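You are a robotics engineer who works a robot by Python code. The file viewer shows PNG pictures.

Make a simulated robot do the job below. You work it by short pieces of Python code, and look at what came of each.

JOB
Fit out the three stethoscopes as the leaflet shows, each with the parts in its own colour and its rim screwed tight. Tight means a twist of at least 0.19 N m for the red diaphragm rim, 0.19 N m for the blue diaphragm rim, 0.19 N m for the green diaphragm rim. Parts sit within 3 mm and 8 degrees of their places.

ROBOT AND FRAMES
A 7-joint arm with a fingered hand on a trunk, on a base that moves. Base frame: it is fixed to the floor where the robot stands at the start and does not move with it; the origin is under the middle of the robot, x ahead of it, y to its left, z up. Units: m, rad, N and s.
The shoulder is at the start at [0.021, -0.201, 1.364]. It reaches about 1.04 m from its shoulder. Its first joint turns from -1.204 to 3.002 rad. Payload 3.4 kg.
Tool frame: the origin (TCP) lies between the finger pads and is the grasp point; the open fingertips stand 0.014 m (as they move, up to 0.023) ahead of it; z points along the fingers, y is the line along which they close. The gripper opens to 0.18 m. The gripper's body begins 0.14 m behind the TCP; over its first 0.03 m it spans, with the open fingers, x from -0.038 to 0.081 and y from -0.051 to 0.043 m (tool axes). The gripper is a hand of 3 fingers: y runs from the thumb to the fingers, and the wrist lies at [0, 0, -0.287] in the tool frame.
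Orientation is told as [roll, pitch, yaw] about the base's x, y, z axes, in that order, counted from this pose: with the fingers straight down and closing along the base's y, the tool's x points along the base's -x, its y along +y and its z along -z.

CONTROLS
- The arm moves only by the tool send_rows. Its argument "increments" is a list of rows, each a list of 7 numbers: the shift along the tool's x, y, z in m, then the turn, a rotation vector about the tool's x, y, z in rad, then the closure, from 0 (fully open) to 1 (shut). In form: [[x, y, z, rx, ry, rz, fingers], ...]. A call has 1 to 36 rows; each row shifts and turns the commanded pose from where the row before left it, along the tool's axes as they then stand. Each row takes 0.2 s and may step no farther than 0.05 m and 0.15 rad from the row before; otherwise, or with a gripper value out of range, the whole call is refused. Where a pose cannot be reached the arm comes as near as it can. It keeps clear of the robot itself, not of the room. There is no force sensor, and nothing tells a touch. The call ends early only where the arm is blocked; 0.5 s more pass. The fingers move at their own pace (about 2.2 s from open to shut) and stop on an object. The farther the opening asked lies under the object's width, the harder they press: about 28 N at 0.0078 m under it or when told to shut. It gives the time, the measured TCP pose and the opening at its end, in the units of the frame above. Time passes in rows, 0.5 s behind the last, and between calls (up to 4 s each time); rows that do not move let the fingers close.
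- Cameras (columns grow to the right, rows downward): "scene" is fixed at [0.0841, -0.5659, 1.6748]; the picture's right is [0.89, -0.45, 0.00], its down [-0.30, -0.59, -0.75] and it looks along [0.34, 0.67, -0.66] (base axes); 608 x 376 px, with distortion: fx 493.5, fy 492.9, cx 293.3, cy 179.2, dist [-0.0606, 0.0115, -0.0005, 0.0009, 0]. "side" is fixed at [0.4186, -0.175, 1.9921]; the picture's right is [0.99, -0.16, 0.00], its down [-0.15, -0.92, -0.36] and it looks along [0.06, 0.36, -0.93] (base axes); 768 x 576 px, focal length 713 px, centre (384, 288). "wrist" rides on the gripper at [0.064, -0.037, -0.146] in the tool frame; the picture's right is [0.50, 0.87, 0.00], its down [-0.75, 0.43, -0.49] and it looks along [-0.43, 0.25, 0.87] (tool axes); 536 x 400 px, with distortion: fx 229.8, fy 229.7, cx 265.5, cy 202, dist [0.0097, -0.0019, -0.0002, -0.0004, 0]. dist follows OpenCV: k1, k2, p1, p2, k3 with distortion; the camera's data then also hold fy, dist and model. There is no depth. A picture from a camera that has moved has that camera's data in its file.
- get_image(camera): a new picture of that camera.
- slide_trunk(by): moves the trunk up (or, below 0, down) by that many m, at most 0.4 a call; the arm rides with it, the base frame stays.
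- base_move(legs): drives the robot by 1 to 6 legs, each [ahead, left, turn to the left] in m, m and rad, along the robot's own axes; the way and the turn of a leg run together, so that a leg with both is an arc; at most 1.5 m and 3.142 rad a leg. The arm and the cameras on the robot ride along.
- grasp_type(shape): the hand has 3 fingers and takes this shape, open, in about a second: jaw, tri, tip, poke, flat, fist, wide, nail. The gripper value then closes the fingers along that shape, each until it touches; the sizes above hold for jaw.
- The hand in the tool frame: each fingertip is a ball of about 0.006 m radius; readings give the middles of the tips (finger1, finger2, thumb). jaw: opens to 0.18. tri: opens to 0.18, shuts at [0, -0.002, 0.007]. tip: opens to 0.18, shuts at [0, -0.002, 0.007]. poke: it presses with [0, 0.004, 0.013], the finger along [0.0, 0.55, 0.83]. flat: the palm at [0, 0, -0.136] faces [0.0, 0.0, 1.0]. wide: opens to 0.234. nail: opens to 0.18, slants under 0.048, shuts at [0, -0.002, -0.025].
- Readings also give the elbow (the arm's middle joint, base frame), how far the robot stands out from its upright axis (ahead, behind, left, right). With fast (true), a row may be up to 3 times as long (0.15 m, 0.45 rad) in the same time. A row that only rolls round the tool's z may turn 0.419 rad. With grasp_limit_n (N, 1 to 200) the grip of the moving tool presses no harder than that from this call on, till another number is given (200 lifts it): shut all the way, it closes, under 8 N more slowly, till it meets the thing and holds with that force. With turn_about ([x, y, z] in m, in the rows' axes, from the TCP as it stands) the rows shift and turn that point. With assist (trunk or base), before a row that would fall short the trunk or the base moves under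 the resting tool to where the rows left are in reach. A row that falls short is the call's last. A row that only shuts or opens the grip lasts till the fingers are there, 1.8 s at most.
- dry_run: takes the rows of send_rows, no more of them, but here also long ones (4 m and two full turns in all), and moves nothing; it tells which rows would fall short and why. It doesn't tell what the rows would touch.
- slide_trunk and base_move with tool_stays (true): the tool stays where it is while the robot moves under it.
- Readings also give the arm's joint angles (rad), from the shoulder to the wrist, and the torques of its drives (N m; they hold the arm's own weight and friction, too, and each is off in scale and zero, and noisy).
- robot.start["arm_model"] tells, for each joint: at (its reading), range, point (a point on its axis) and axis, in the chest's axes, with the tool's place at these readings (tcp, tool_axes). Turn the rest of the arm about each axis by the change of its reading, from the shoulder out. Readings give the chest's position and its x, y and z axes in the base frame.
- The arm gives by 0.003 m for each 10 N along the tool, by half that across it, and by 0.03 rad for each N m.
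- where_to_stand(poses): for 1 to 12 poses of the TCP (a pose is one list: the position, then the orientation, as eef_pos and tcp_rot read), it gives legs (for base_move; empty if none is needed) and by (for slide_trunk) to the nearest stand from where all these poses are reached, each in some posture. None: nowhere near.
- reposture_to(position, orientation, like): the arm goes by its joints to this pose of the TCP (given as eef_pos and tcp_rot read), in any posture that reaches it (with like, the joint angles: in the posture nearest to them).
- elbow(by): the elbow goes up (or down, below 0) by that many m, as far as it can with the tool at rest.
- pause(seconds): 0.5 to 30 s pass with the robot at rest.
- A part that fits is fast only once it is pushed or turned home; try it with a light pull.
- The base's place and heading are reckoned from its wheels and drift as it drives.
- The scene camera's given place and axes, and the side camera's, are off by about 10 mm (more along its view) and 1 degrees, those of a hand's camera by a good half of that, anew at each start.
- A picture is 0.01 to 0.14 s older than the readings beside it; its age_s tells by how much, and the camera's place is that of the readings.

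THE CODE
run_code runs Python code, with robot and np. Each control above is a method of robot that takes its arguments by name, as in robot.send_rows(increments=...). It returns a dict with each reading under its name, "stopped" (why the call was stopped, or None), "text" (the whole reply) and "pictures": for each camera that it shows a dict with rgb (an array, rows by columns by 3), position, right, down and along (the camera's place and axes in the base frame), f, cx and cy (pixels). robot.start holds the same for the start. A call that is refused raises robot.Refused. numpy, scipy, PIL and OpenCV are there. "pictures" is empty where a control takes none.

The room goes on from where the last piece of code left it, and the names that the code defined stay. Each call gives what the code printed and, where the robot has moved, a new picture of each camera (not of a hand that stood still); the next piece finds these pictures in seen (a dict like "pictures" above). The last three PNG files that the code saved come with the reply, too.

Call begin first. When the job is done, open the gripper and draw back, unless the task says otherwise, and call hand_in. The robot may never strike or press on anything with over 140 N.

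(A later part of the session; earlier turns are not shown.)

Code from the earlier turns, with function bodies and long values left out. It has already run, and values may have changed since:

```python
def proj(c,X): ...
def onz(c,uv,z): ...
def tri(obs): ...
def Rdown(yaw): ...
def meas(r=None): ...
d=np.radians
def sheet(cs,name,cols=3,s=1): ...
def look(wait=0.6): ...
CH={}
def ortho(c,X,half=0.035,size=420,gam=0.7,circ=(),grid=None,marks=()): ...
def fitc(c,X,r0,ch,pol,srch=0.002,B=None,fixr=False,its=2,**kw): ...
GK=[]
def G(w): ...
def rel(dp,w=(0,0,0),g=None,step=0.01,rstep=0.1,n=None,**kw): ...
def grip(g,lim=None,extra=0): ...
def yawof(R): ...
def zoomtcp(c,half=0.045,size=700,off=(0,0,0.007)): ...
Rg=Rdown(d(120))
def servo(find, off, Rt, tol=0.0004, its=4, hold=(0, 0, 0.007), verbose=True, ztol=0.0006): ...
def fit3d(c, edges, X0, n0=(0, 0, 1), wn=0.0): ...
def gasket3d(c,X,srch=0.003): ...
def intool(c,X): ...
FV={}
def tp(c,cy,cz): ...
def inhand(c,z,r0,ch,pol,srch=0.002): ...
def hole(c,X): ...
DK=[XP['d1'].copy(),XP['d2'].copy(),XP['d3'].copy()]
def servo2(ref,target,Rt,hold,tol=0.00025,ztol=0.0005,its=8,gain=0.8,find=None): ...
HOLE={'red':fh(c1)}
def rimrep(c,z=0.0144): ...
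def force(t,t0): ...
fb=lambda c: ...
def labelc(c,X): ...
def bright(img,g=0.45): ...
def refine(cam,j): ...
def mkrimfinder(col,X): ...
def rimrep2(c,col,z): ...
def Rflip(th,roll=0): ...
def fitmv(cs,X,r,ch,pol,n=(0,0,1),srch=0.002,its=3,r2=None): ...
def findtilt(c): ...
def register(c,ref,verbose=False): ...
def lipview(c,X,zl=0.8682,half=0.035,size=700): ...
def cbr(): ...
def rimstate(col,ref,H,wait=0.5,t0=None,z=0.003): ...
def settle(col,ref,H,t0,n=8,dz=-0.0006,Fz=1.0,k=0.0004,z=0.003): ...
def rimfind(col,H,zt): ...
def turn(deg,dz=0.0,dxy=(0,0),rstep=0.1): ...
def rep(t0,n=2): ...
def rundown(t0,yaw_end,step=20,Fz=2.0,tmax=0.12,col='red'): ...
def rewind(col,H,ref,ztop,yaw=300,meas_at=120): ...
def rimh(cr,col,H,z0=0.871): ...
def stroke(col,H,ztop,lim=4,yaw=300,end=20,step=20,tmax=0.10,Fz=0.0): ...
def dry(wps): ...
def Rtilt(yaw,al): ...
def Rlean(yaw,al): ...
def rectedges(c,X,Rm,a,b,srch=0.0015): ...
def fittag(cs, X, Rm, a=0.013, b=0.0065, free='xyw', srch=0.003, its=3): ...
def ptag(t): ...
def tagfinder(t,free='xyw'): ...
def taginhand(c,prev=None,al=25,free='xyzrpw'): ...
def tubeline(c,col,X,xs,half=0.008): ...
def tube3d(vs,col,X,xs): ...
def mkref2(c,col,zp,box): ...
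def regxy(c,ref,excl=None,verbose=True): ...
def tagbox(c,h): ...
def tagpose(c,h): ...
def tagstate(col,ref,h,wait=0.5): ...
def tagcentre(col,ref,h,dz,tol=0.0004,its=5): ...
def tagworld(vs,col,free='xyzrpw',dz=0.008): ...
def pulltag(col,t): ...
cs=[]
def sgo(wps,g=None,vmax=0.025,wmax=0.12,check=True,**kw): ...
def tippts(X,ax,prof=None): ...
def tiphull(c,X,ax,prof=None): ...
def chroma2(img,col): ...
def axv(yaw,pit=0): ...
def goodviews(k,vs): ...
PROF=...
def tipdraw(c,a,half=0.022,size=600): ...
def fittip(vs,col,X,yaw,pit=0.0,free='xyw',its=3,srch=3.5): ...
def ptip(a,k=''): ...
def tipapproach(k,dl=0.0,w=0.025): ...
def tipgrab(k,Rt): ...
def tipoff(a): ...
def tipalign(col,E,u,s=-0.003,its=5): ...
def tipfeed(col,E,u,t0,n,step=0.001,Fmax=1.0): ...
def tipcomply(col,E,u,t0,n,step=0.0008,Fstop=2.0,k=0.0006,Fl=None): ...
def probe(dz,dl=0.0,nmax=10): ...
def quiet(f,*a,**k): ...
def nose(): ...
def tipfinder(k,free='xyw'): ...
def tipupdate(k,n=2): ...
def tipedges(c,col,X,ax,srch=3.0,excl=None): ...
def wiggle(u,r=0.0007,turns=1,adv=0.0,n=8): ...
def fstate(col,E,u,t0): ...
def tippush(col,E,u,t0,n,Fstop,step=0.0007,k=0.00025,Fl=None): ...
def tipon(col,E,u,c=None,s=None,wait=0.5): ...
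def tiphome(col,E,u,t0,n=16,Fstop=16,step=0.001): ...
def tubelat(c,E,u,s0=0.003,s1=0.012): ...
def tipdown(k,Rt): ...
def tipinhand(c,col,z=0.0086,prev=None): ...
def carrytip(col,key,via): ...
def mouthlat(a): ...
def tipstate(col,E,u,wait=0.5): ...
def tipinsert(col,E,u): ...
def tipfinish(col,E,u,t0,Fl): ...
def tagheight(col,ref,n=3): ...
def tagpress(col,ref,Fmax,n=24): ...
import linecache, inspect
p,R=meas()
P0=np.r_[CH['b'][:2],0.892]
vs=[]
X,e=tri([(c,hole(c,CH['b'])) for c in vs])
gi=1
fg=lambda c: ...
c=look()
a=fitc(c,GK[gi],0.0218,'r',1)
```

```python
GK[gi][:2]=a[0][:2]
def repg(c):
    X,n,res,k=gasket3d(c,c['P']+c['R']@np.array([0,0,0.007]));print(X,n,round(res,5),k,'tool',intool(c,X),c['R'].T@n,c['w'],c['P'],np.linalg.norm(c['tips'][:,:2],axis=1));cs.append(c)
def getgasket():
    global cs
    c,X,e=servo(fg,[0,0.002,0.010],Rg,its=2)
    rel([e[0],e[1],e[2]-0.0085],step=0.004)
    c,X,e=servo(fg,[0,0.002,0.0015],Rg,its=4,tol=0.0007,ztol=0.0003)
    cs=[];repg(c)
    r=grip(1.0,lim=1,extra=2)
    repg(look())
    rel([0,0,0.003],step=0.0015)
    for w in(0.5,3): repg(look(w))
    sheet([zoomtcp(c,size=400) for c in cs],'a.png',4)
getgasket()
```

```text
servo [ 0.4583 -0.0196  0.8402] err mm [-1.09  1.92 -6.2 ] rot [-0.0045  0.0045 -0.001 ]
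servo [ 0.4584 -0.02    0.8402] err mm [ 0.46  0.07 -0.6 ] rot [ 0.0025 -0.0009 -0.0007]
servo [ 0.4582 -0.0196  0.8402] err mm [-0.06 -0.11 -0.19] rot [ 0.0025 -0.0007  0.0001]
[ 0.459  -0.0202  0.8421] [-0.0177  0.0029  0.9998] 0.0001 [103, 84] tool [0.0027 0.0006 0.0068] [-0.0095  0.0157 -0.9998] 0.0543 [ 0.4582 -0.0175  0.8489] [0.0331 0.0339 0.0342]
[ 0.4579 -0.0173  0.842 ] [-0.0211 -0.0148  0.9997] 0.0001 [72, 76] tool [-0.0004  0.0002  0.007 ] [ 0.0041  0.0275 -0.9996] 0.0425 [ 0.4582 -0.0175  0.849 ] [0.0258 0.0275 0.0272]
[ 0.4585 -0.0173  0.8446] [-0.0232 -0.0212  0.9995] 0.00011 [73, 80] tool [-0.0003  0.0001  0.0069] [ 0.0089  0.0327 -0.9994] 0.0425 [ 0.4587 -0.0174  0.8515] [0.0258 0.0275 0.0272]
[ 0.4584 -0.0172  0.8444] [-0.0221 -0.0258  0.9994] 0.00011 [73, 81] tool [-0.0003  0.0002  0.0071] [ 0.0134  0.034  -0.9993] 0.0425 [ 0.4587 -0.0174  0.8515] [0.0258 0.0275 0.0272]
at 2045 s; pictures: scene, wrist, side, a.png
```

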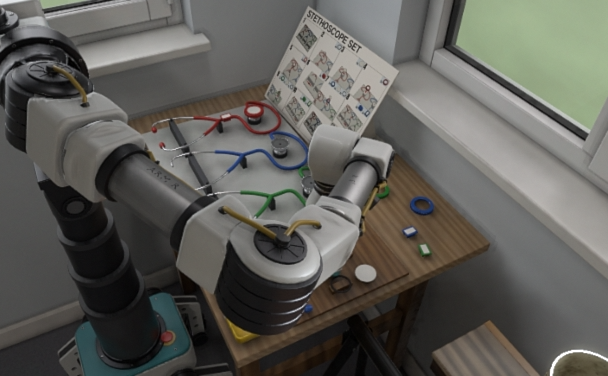

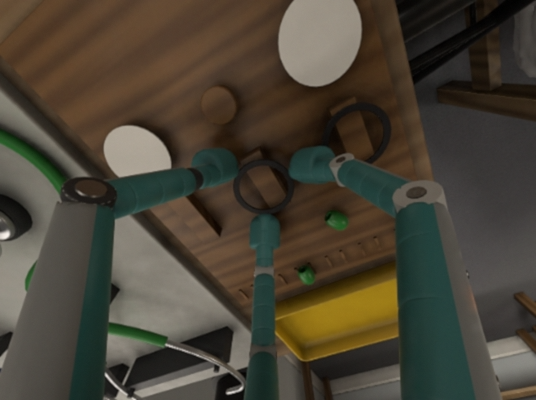

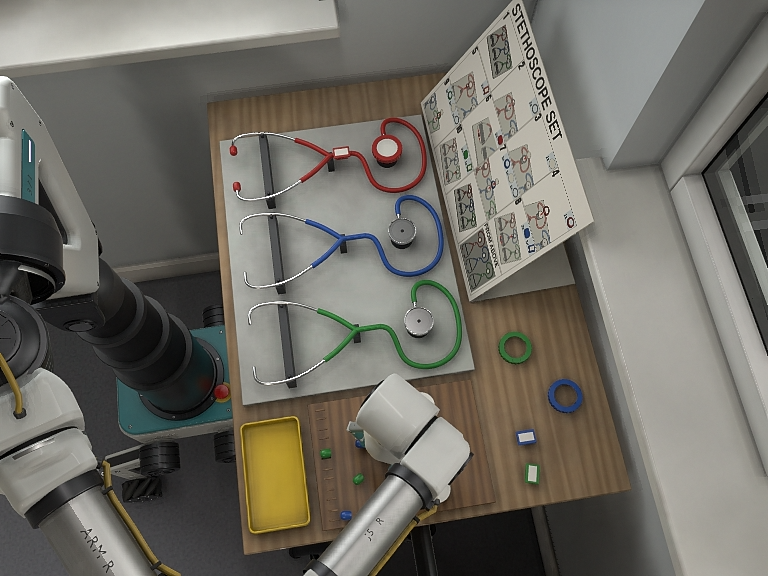

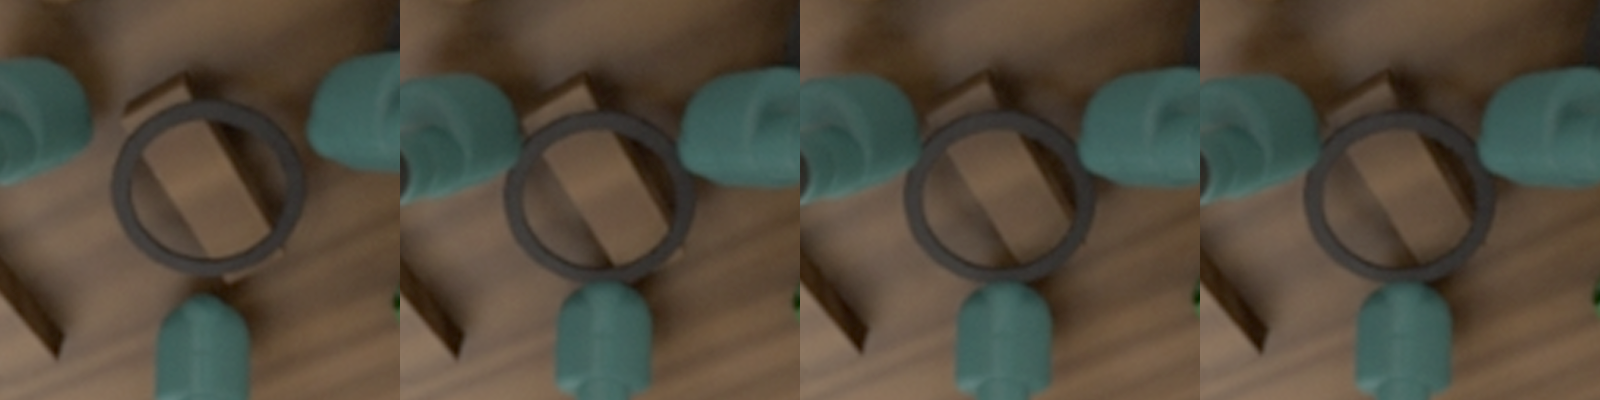

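```python
c=look(0.5);print(inhand(c,0.0085,0.0218,'gray',1),inhand(c,0.0085,0.0173,'gray',-1))
p,R=meas()
sgo([(np.r_[p[:2],0.92],Rg),(np.r_[CH['b'][:2],0.92],Rg),(np.r_[CH['b'][:2],0.892],Rg)],vmax=0.025)
c=look();ih=inhand(c,0.0085,0.0175,'gray',-1);print(ih,inhand(c,0.0085,0.0218,'gray',1))
cs=[];repg(c)
fh=lambda c:onz(c,hole(c,CH['b']),CH['b'][2]);print(fh(c))
sheet([zoomtcp(c,size=600),ortho(c,CH['b']+[0,0,0.004],0.04,600,circ=(0.022,0.0243))],'a.png',2)
```

```text
(array([-0.0011,  0.0005,  0.0085]), np.float64(0.02217), np.float64(0.0001), 74) (array([-0.0012,  0.0003,  0.0085]), np.float64(0.01726), np.float64(0.0001), 84)
(array([-0.001 ,  0.0004,  0.0085]), np.float64(0.0175), np.float64(0.0001), 117) (array([-0.0012,  0.0005,  0.0085]), np.float64(0.02185), np.float64(9e-05), 94)
[0.539  0.3515 0.8837] [-0.0022 -0.0103  0.9999] 0.0001 [94, 116] tool [-0.0007  0.0004  0.0077] [ 0.0073  0.012  -0.9999] 0.0421 [0.5397 0.3511 0.8914] [0.0258 0.0275 0.0272]
[0.5398 0.35   0.8656]
at 2054 s; pictures: scene, wrist, side, a.png
```

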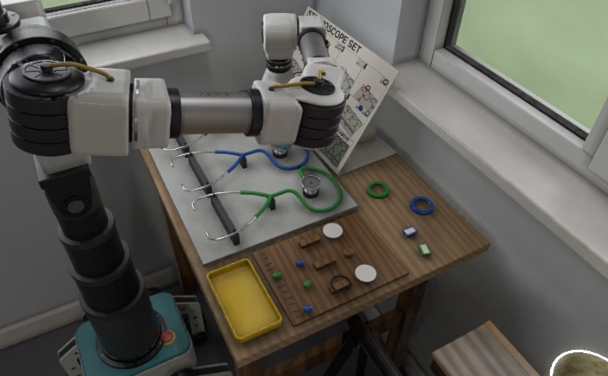

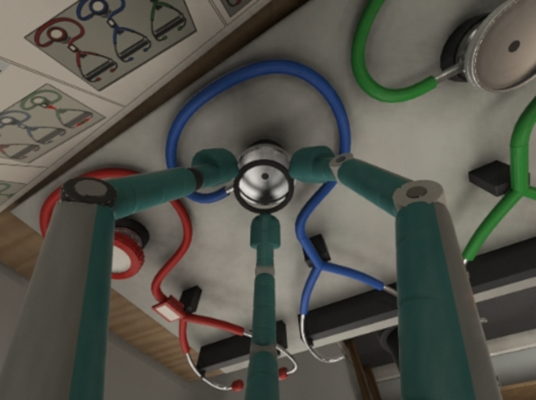

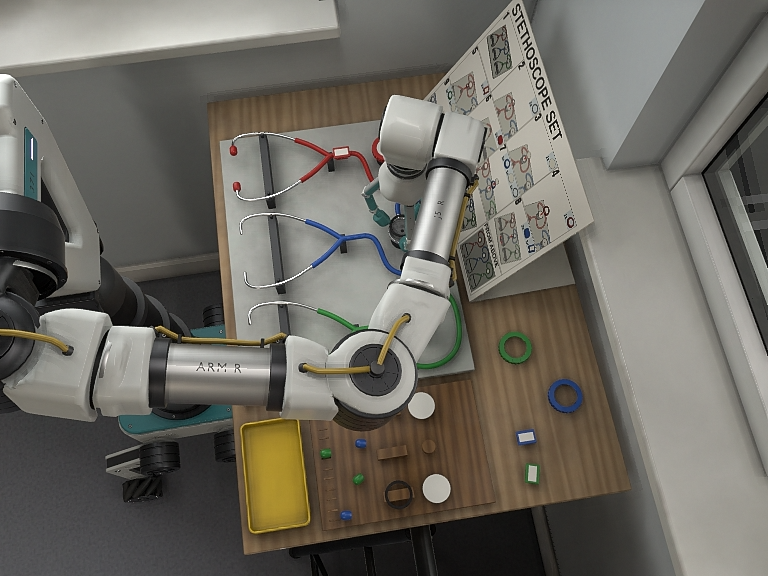

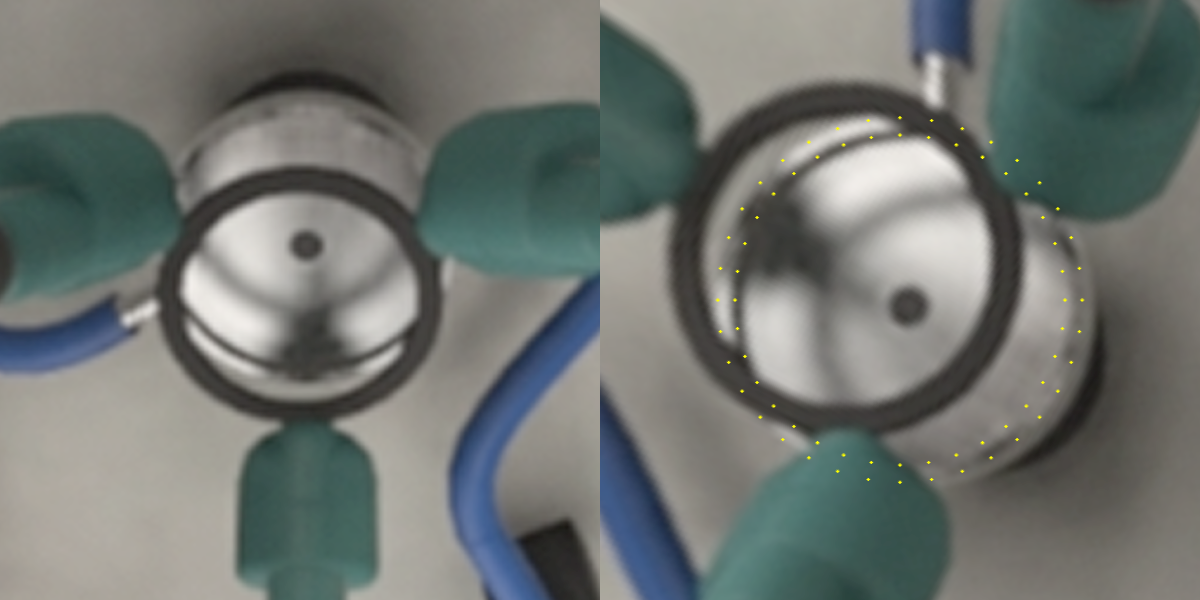

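```python
ih=inhand(c,0.0082,0.0175,'gray',-1);print(ih)
c,X,e=servo(fh,[0,0,0.0112],Rg,tol=0.00025,its=8,hold=ih[0])
print(inhand(c,0.0082,0.0175,'gray',-1),c['tips'])
sheet([zoomtcp(c,0.035,size=600),ortho(c,X+[0,0,0.004],0.04,600,circ=(0.022,0.0243))],'a.png',2)
```

```text
(array([-0.0009,  0.0004,  0.0082]), np.float64(0.01746), np.float64(9e-05), 117)
servo [0.5393 0.3498 0.8656] err mm [ 0.38 -1.91 -5.84] rot [ 0.0019 -0.0042 -0.0015]
servo [0.5394 0.35   0.8656] err mm [ 0.04  0.84 -1.16] rot [0.0046 0.0028 0.0003]
servo [0.5398 0.3489 0.8656] err mm [ 0.   -0.48  1.34] rot [-0.0049  0.0052 -0.0007]
servo [0.5394 0.35   0.8656] err mm [-0.16  0.3  -1.79] rot [-0.0018 -0.0065 -0.0009]
servo [0.54   0.3496 0.8656] err mm [ 0.26 -0.52  0.71] rot [ 0.0006  0.0012 -0.0014]
servo [0.54   0.3496 0.8656] err mm [ 0.18 -0.47  0.71] rot [ 0.0006  0.0012 -0.0014]
servo [0.5394 0.3499 0.8656] err mm [ 0.3   1.01 -0.8 ] rot [ 0.0004  0.0009 -0.0009]
servo [0.5395 0.3493 0.8656] err mm [ 0.46 -0.97  0.82] rot [ 0.0006  0.0015 -0.0004]
(array([-0.001 ,  0.0002,  0.0082]), np.float64(0.01757), np.float64(9e-05), 90) [[ 0.0223  0.013   0.007 ]
 [-0.0239  0.0137  0.0071]
 [ 0.0005 -0.0272  0.0064]]
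at 2062 s; pictures: scene, wrist, side, a.png
```

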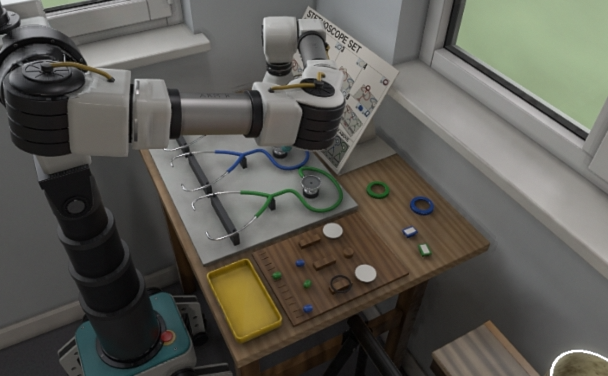

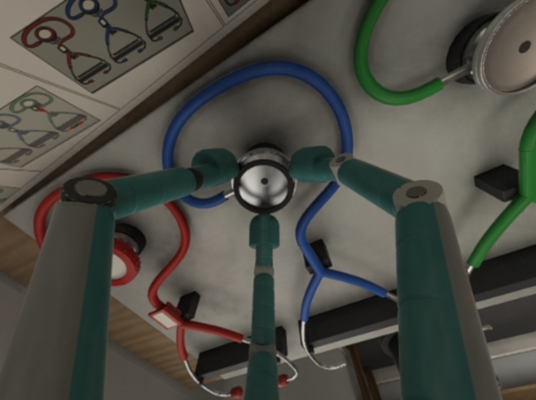

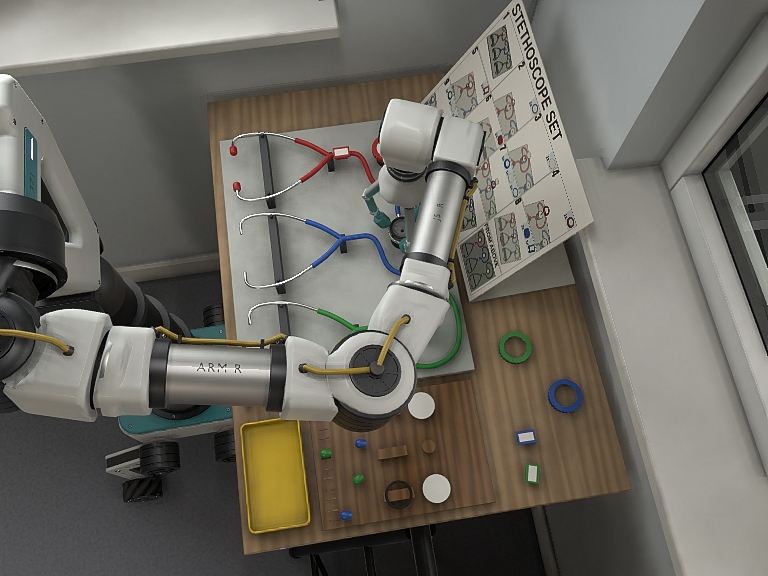

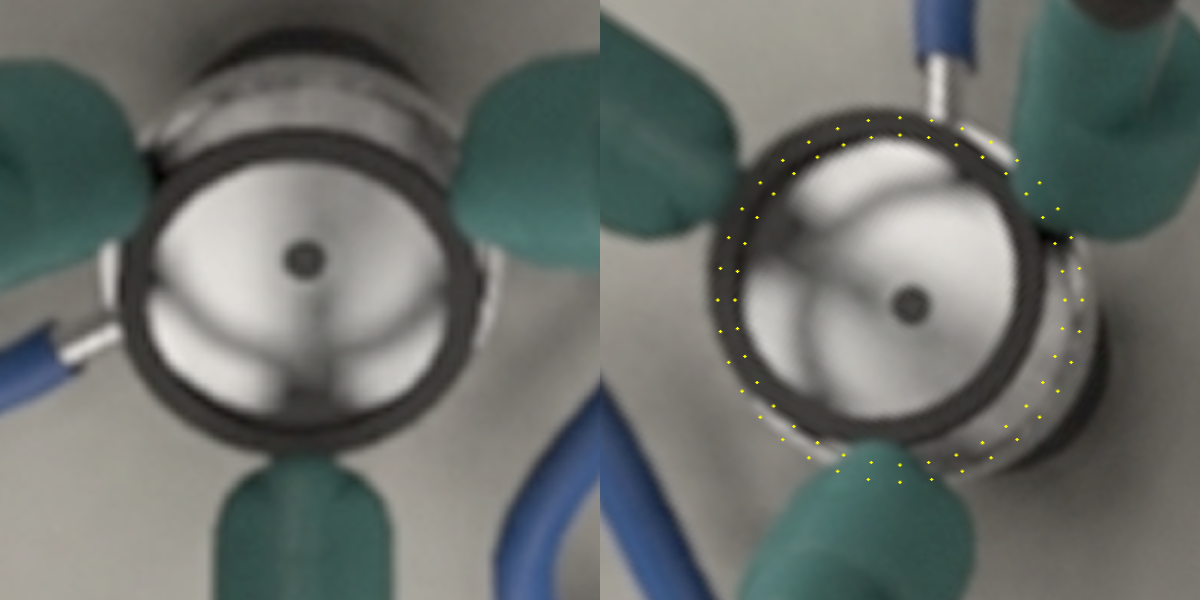

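```python
ih=inhand(c,0.0082,0.0175,'gray',-1)
c,e=servo2(None,[0,0,0.0112],Rg,ih[0],tol=0.0003,ztol=0.0008,its=10,gain=0.6,find=fh)
print(c['P'])
sheet([zoomtcp(c,0.035,size=600)],'a.png',1)
```

```text
servo err mm [ 0.34 -1.13  0.82] rot [ 0.0006  0.0016 -0.0004]
servo err mm [-0.84 -0.06 -0.34] rot [ 0.0009  0.0009 -0.0002]
servo err mm [-0.16 -0.06 -0.43] rot [ 0.0012  0.001  -0.001 ]
[0.5402 0.3489 0.8854]
at 2064 s; pictures: scene, wrist, side, a.png
```

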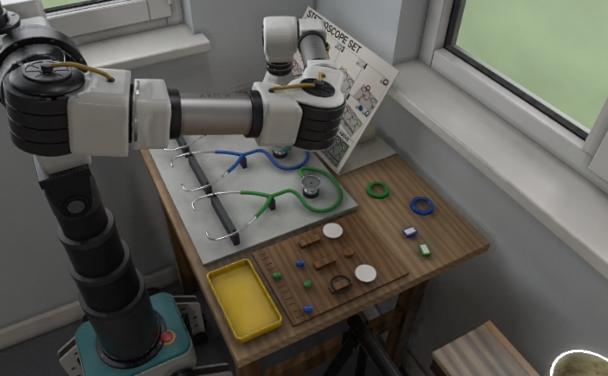

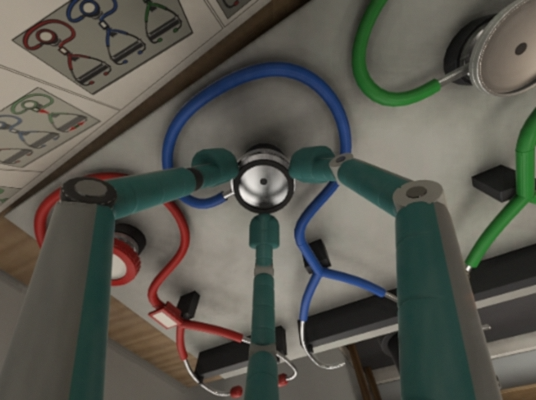

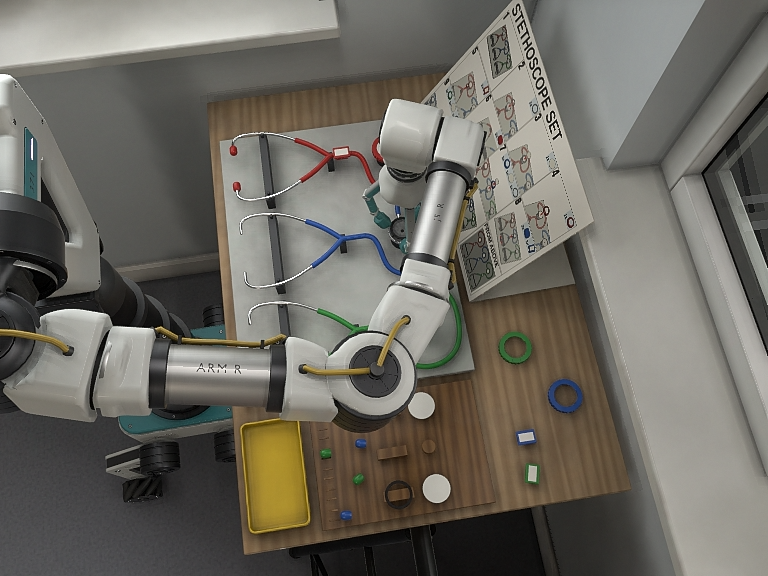

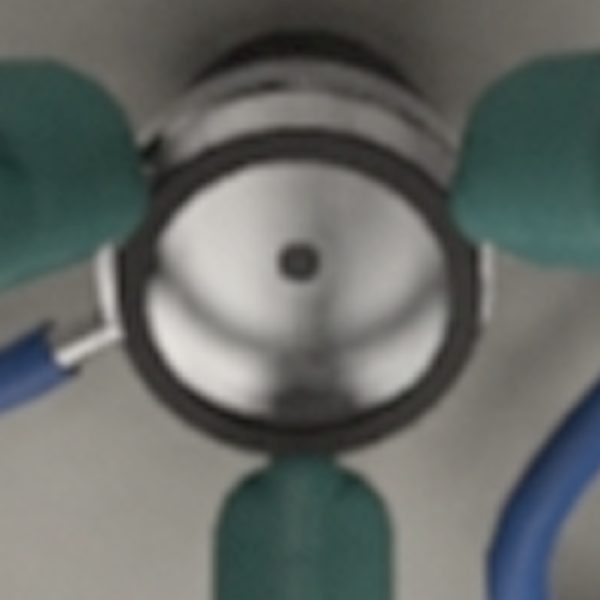

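```python
grip(G(0.06));c1=look();C1={'blue':c1}
rel([0,0,0.012],step=0.005);ca=look()
sgo([(CH['b']+[0,0,0.033],Rdown(d(240)))],wmax=0.14);cb=look()
aa=[fitc(x,CH['b']+[0,0,0.002],0.0175,'gray',-1,0.002) for x in(c1,ca,cb)]
for a in aa: print(a[:4])
print('gasket inner edge',tri([(x,proj(x,a[0])) for x,a in zip((ca,cb),aa[1:])]),'hole',tri([(x,hole(x,CH['b'])) for x in(ca,cb)]))
for x,a in zip((ca,cb),aa[1:]): print(fit3d(x,[(a[4],0.0175)],a[0]))
sheet([zoomtcp(c1,0.035,size=500)]+[ortho(x,CH['b']+[0,0,0.002],0.035,500,circ=(0.0175,0.0215)) for x in(ca,cb)],'a.png',3)
```

```text
(array([0.5398, 0.3511, 0.8676]), np.float64(0.017549584126171483), np.float64(0.0001479172061666697), 98)
(array([0.54  , 0.3506, 0.8676]), np.float64(0.017489841669114218), np.float64(0.00011685704325306578), 119)
(array([0.5405, 0.3516, 0.8676]), np.float64(0.016782379832056948), np.float64(0.00019319343918640895), 100)
gasket inner edge (array([0.5401, 0.351 , 0.8668]), [0.5471024596691954, 0.5362503139400874]) hole (array([0.5403, 0.3496, 0.8651]), [1.0380207100033458, 1.0117516945235407])
(array([0.5403, 0.3503, 0.8688]), array([-0.0473, -0.0356,  0.9982]), np.float64(5.9167359603051056e-05))
(array([0.5409, 0.3514, 0.8677]), array([-0.0274, -0.1035,  0.9943]), np.float64(3.99519144965374e-05))
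at 2074 s; pictures: scene, wrist, side, a.png
```

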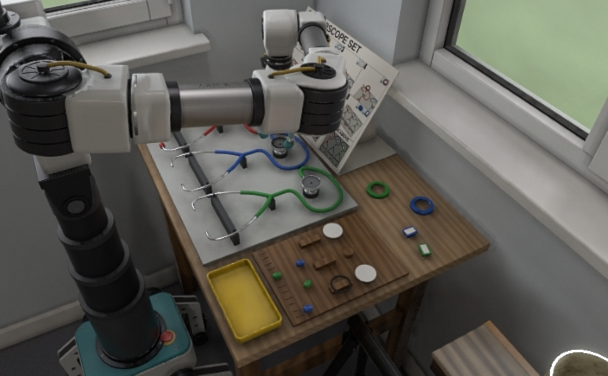

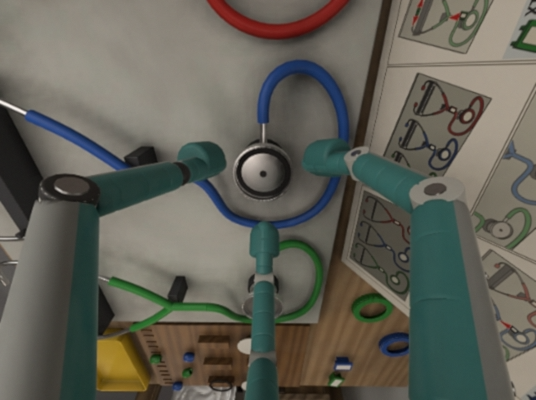

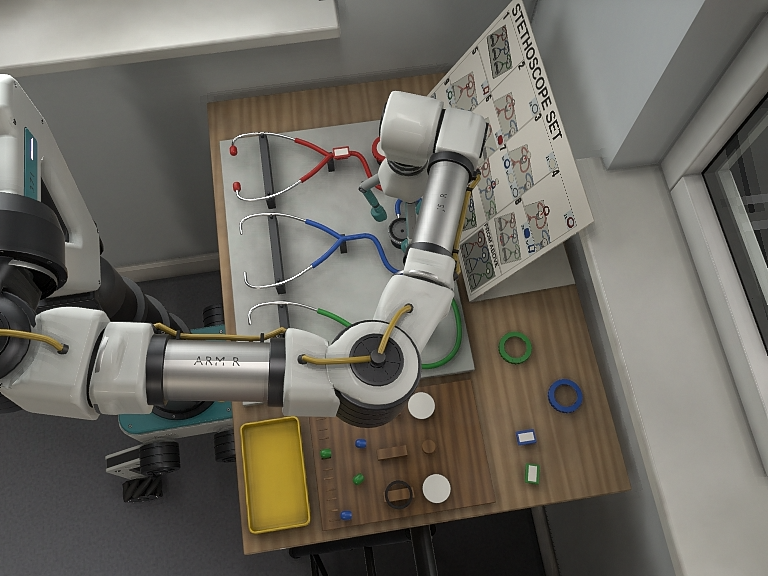

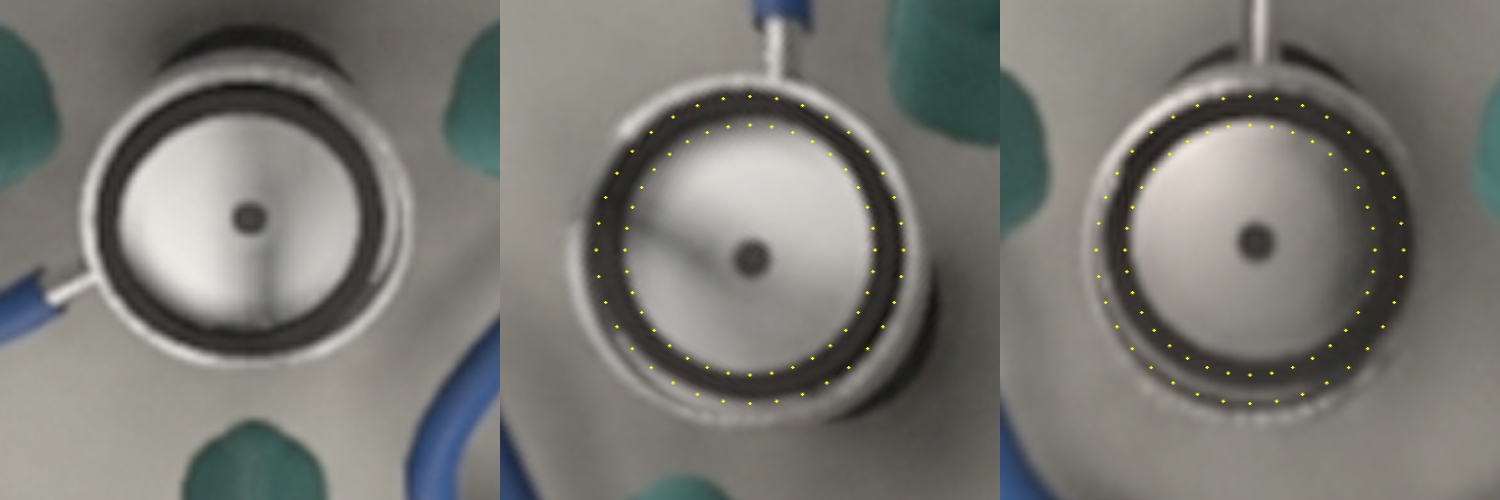

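```python
P0=np.r_[CH['b'][:2],0.887]
gv=[]
for yw in(300,210,120,30):
    sgo([(P0,Rdown(d(yw)))],wmax=0.14,g=G(0.07));gv.append(look())
print(fitmv(gv,CH['b']+[0,0.001,0.002],0.0175,'gray',-1))
print('hole',tri([(x,hole(x,CH['b'])) for x in gv]))
for x in gv: print(yawof(x['R']).round(),fh(x),fitc(x,CH['b']+[0,0,0.002],0.0175,'gray',-1,0.002)[:4])
sheet([ortho(x,fh(x)+[0,0,0.002],0.03,440,gam=0.6) for x in gv]+[ortho(x,fh(x)+[0,0,0.002],0.03,440,gam=0.6) for x in (vs[2],vs[1],vs[0])],'a.png',4)
```

```text
(array([0.5403, 0.351 , 0.8683]), array([-0.029 , -0.0701,  0.9971]), np.float64(0.00030745102264252006), 394)
hole (array([0.5404, 0.3499, 0.8654]), [0.8266825036975812, 0.802091748789904, 0.8140540685760161, 0.949866739662546])
300.0 [0.541  0.3501 0.8656] (array([0.5413, 0.3513, 0.8676]), np.float64(0.017350608281716837), np.float64(0.00021998214864373845), 110)
210.0 [0.541  0.3502 0.8656] (array([0.5416, 0.3512, 0.8676]), np.float64(0.017126276273751993), np.float64(0.0003375547247245793), 99)
120.0 [0.54   0.3495 0.8656] (array([0.5402, 0.3511, 0.8676]), np.float64(0.017585217482273884), np.float64(0.00016453575945635235), 109)
30.0 [0.5396 0.35   0.8656] (array([0.54  , 0.3515, 0.8676]), np.float64(0.01754092717423958), np.float64(8.766901005765118e-05), 111)
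at 2090 s; pictures: scene, wrist, side, a.png
```

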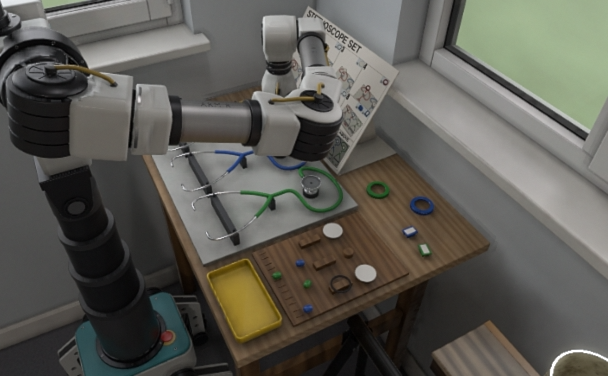

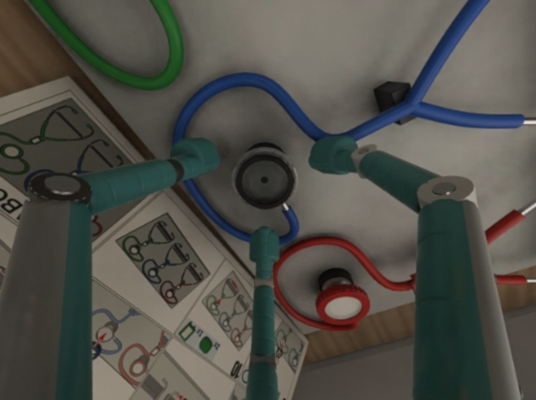

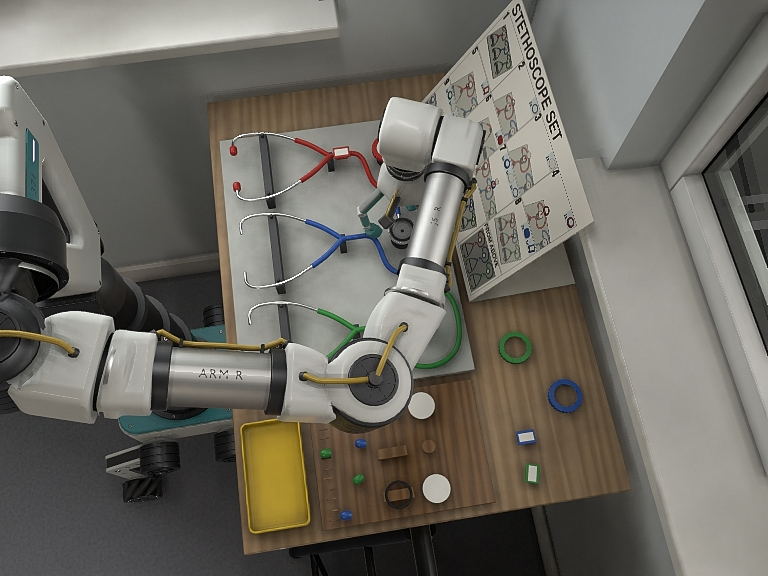

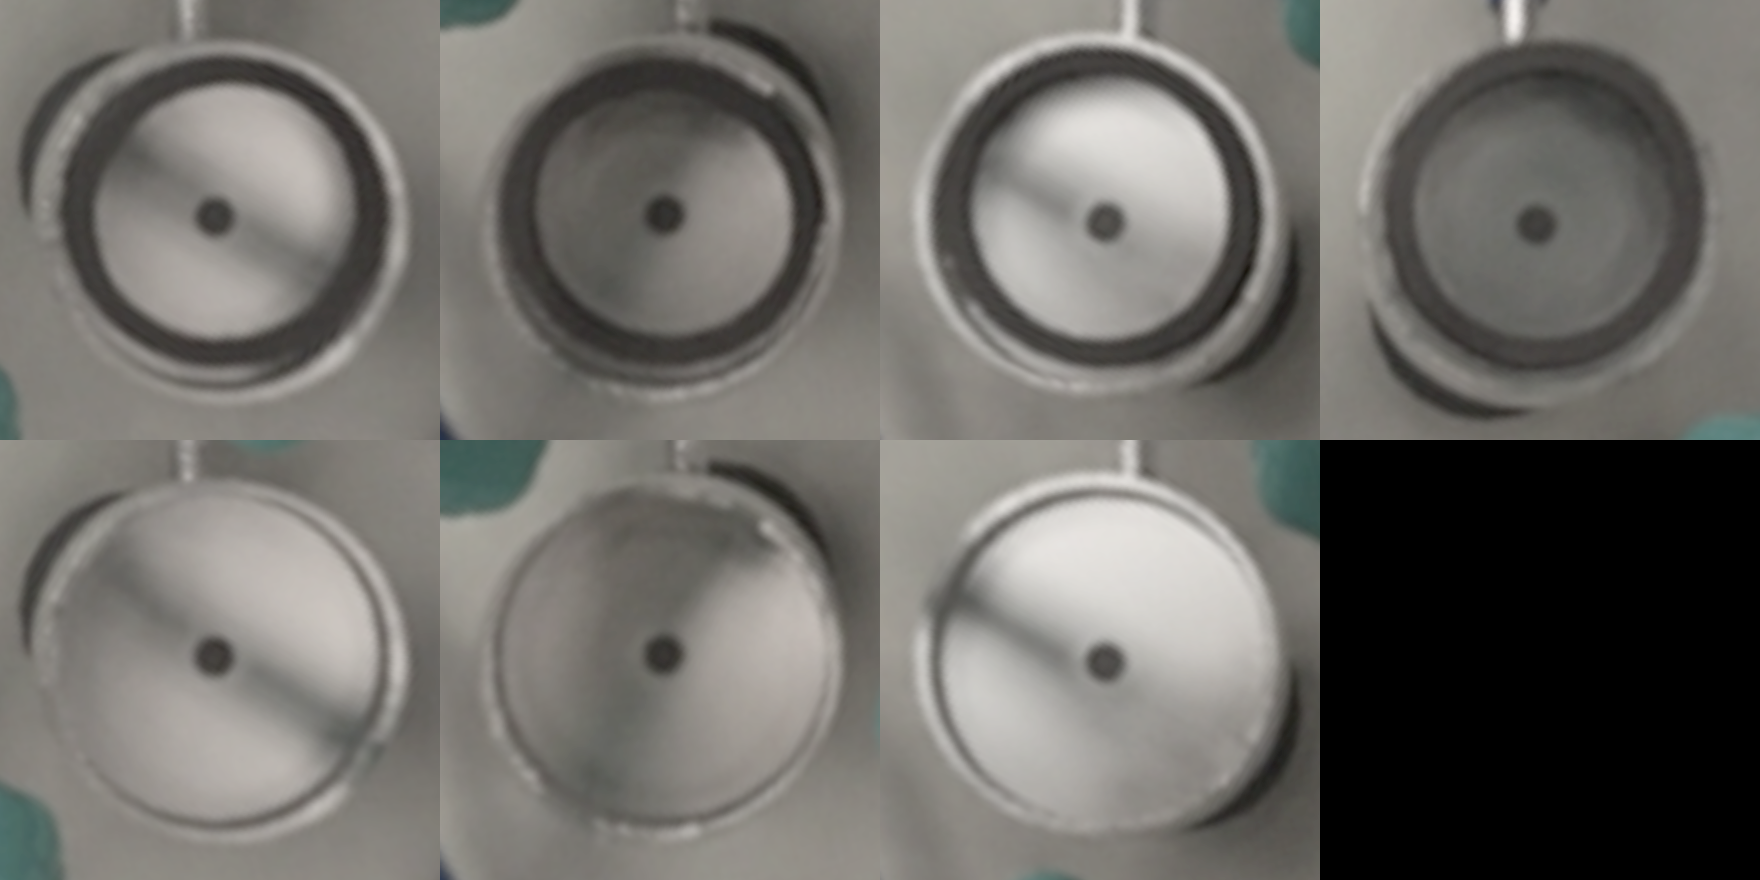

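```python
print(PROF)
import re
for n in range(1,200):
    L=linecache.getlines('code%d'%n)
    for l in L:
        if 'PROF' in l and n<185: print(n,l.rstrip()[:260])
sheet([tp(FV['tri',0.043],-0.038,0.003),tp(FV['tri',0.016],-0.025,0.003)],'a.png',2)
print(FV['tri',0.043]['tips'],FV['tri',0.016]['tips'])
```

```text
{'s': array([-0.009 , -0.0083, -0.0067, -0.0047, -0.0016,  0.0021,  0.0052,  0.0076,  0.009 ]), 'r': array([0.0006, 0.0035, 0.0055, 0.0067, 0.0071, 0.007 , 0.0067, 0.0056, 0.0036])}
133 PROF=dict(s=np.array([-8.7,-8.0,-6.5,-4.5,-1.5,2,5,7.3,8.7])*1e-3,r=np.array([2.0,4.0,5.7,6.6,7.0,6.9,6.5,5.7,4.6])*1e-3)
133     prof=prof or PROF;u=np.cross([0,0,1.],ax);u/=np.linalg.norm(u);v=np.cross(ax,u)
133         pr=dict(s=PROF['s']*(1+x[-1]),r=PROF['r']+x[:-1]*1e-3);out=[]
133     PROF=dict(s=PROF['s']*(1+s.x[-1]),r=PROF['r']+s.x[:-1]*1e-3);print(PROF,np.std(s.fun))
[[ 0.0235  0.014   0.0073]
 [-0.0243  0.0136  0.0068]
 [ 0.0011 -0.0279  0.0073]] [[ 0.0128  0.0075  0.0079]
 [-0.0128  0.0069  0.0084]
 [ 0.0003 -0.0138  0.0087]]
at 2090 s; pictures: a.png
```

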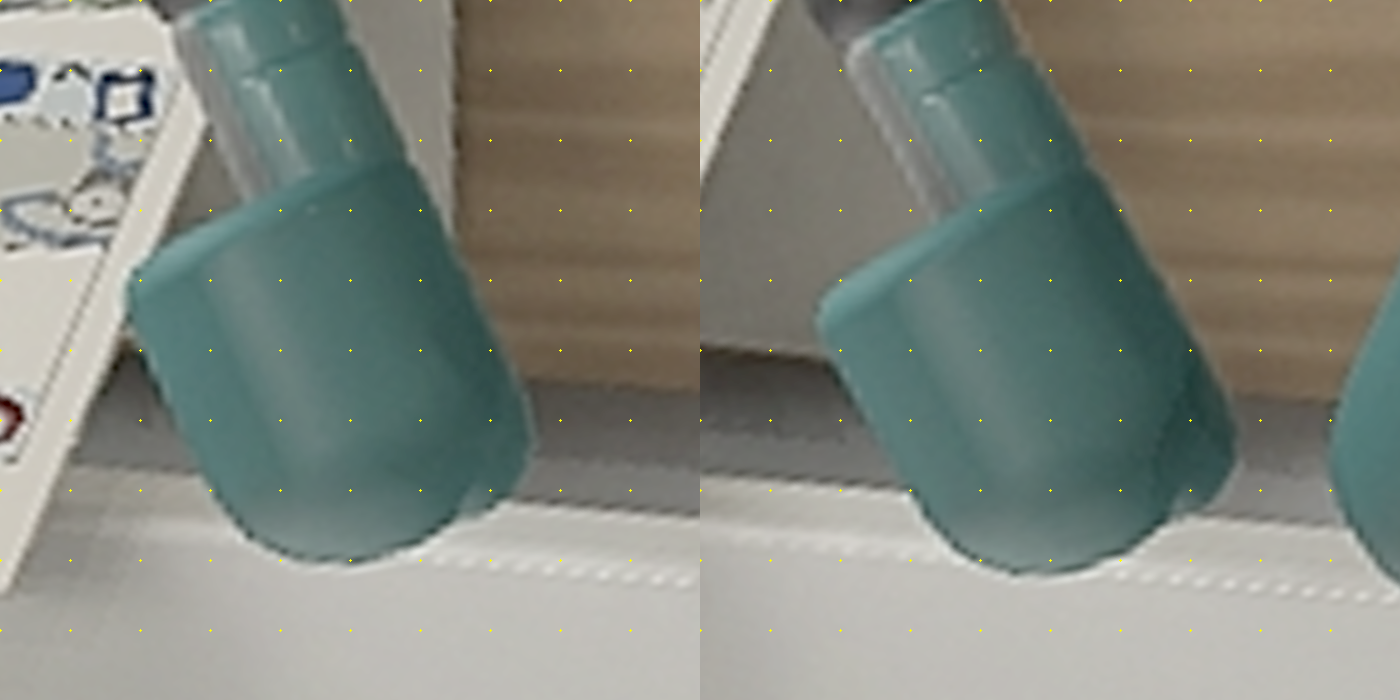

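```python
Rn=Rdown(d(170))
sgo([(np.r_[CH['b'][:2],0.889],Rn)],wmax=0.14,g=G(0.054))
def gstate(c,ch='b'):
    Hh=onz(c,hole(c,CH[ch]),CH[ch][2]);a=fitc(c,Hh+[0,0,0.002],0.0175,'gray',-1,0.002)
    print('gasket-hole mm',((a[0]-Hh)[:2]*1000).round(2),'r %.4f'%a[1],'P',c['P'],'tips r',(np.linalg.norm(c['tips'][:,:2],axis=1)*1000).round(1),'tipz',np.array([(c['P']+c['R']@t)[2] for t in c['tips']]));return Hh
c,e=servo2(None,[0,0,0.0165],Rn,(0,0,0),tol=0.0005,ztol=0.0004,its=8,gain=0.6,find=fh)
cs=[c];gstate(c)
grip(G(0.038),lim=1,extra=2);c=look();cs.append(c);gstate(c)
grip(G(0.054),extra=1);c=look();cs.append(c);gstate(c)
sheet([ortho(x,fh(x)+[0,0,0.002],0.035,550,gam=0.6) for x in cs],'a.png',3)
```

```text
servo err mm [-1.19 -0.39 -7.31] rot [-0.0024 -0.003   0.0027]
servo err mm [ 0.21 -0.58 -0.6 ] rot [-0.0022 -0.0025  0.0026]
servo err mm [-0.78 -0.01 -0.99] rot [-0.0019 -0.0035  0.0034]
servo err mm [0.55 0.43 1.36] rot [-0.0021 -0.0035  0.0028]
servo err mm [ 0.06 -0.05  0.57] rot [-0.0028 -0.0037  0.0035]
servo err mm [ 0.04  0.53 -0.16] rot [-0.0024 -0.003   0.0031]
servo err mm [-0.78  0.08 -0.61] rot [-0.0029 -0.003   0.0031]
servo err mm [-0.35 -1.    0.44] rot [-0.0028 -0.003   0.0026]
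gasket-hole mm [-0.11  1.41] r 0.0170 P [0.5402 0.3499 0.8817] tips r [32.9 34.  34.7] tipz [0.875  0.8742 0.8744]
gasket-hole mm [0.58 0.85] r 0.0172 P [0.54   0.3499 0.8822] tips r [26.  25.7 25.5] tipz [0.8747 0.8753 0.8751]
gasket-hole mm [0.61 0.89] r 0.0172 P [0.5399 0.3502 0.881 ] tips r [33.5 33.7 33.6] tipz [0.874 0.874 0.874]
at 2107 s; pictures: scene, wrist, side, a.png
```

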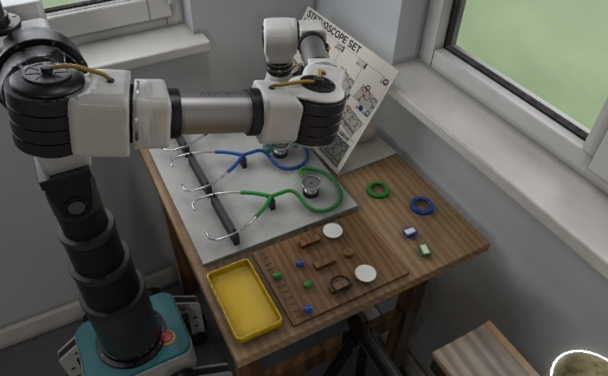

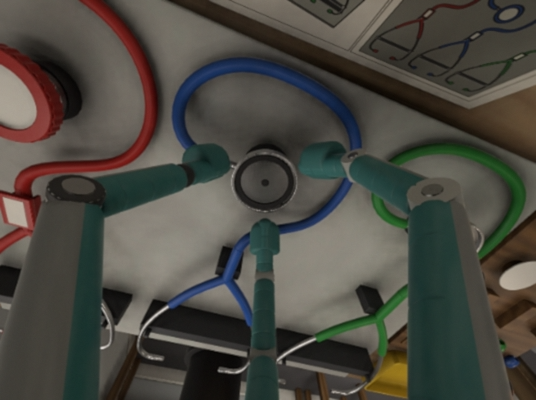

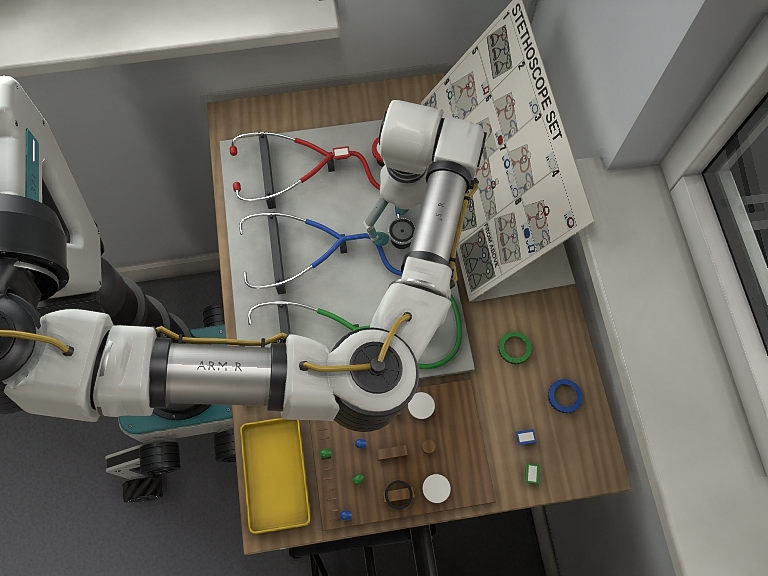

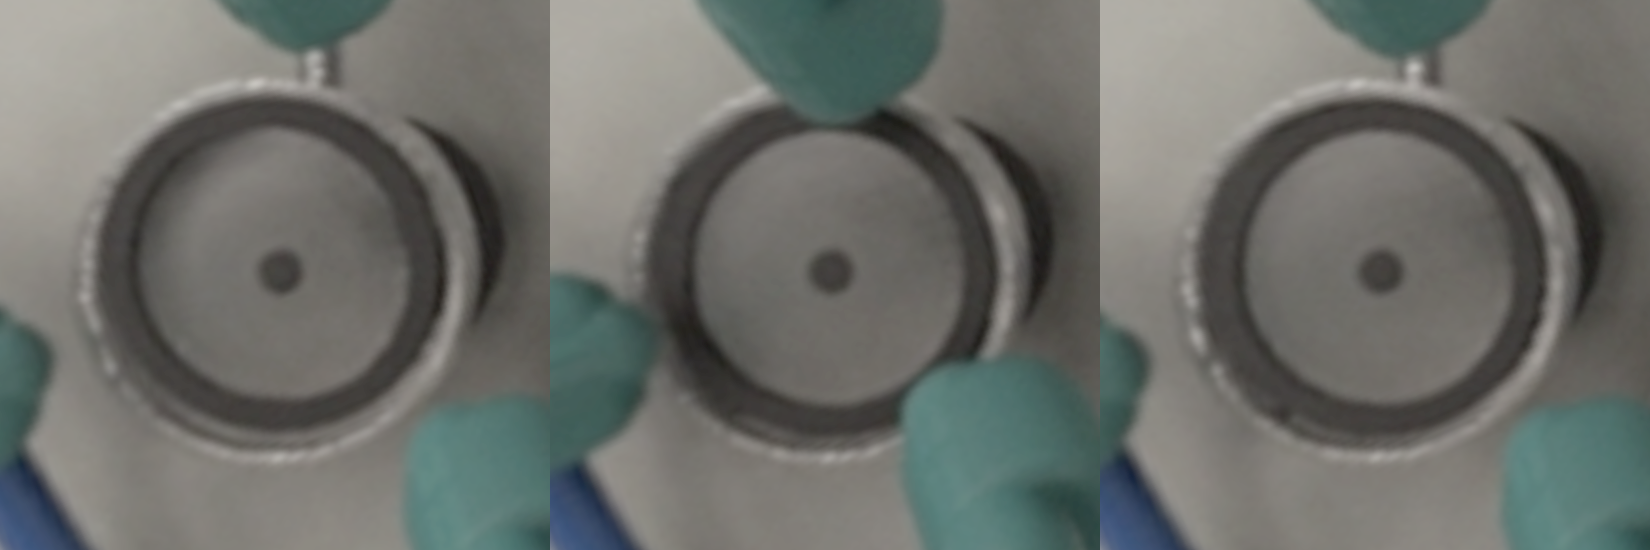

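```python
P0=np.r_[CH['b'][:2],0.887]
rel([0,0,0.005],step=0.003)
gv=[]
for yw in(210,300,120,30):
    sgo([(P0,Rdown(d(yw)))],wmax=0.14,g=G(0.07));gv.append(look())
print(fitmv(gv,CH['b']+[0,0.001,0.002],0.0175,'gray',-1))
print('hole',tri([(x,hole(x,CH['b'])) for x in gv]))
for x in gv: gstate(x)
sheet([ortho(x,fh(x)+[0,0,0.002],0.03,440,gam=0.6) for x in gv],'a.png',4)
```

```text
would fall short: row 3, 4, 5, 6, 7, 8, 9, 10, 11, 12, 13 (row 3: joint 7 at its end (1 is at the shoulder); short by 0.001 m and 0.227 rad; another posture of the arm reaches the last pose; with assist the robot looks for a place from which the rows are in reach)
fingertips at the last pose, as now bent (base frame): [[0.54, 0.308, 0.879], [0.505, 0.371, 0.879], [0.576, 0.37, 0.879]]
Traceback (most recent call last):
  File "code193", line 5, in <module>
    sgo([(P0,Rdown(d(yw)))],wmax=0.14,g=G(0.07));gv.append(look())
    ~~~^^^^^^^^^^^^^^^^^^^^^^^^^^^^^^^^^^^^^^^^^
  File "code131", line 2, in sgo
    def sgo(wps,g=None,vmax=0.025,wmax=0.12,check=True,**kw): return _sgo(wps,g,vmax,min(wmax,0.14),check,**kw)
                                                                     ~~~~^^^^^^^^^^^^^^^^^^^^^^^^^^^^^^^^^^^^^^
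  File "code41", line 14, in sgo
    if 'every row is in reach' not in dd['text']: print(dd['text']);raise RuntimeError('not reachable')
                                                                    ^^^^^^^^^^^^^^^^^^^^^^^^^^^^^^^^^^^
RuntimeError: not reachable
at 2115 s; pictures: scene, wrist, side
```

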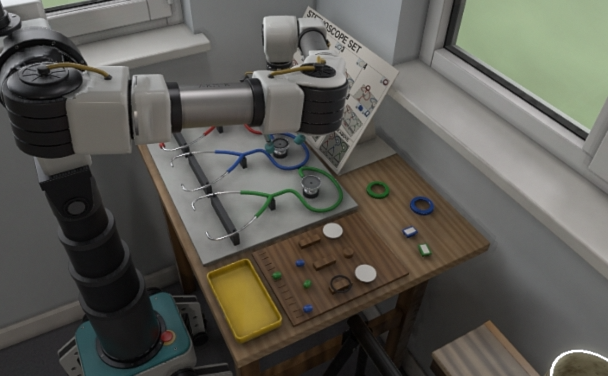

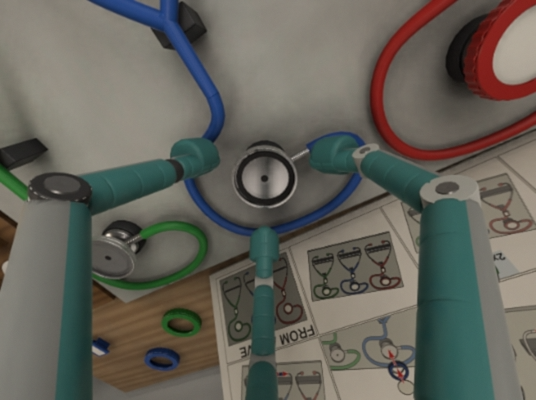

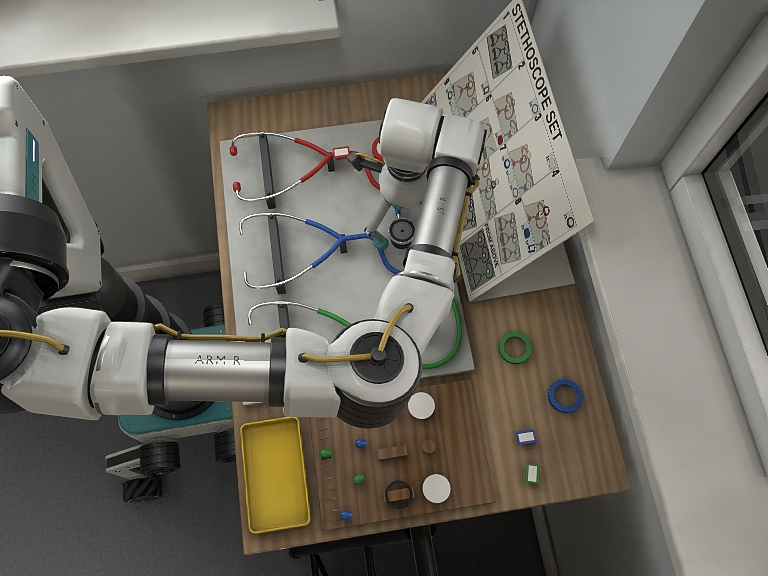

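```python
for yw in(210,120,30):
    sgo([(P0,Rdown(d(yw)))],wmax=0.14,g=G(0.07))
    if yw!=210: gv.append(look())
print(fitmv(gv,CH['b']+[0,0.001,0.002],0.0175,'gray',-1))
print('hole',tri([(x,hole(x,CH['b'])) for x in gv]))
for x in gv: gstate(x)
sheet([ortho(x,fh(x)+[0,0,0.002],0.03,440,gam=0.6) for x in gv],'a.png',4)
```

```text
(array([0.5398, 0.3505, 0.8662]), array([ 0.0139, -0.0043,  0.9999]), np.float64(0.0002489208993828613), 480)
hole (array([0.5398, 0.3499, 0.8652]), [0.5126249231567709, 0.8751989322853108, 0.9831746204728882, 0.15500628971357946])
gasket-hole mm [0.71 0.91] r 0.0173 P [0.54   0.3504 0.8878] tips r [41.9 39.7 41. ] tipz [0.8811 0.881  0.8812]
gasket-hole mm [-0.18  0.8 ] r 0.0175 P [0.5405 0.3499 0.8868] tips r [41.9 39.7 41. ] tipz [0.8799 0.88   0.8802]
gasket-hole mm [0.77 0.65] r 0.0176 P [0.5394 0.3481 0.8876] tips r [41.9 39.7 41. ] tipz [0.881  0.8806 0.8812]
gasket-hole mm [-0.12  0.13] r 0.0173 P [0.541  0.3501 0.8858] tips r [41.9 39.7 41. ] tipz [0.8792 0.8789 0.8791]
at 2128 s; pictures: scene, wrist, side, a.png
```

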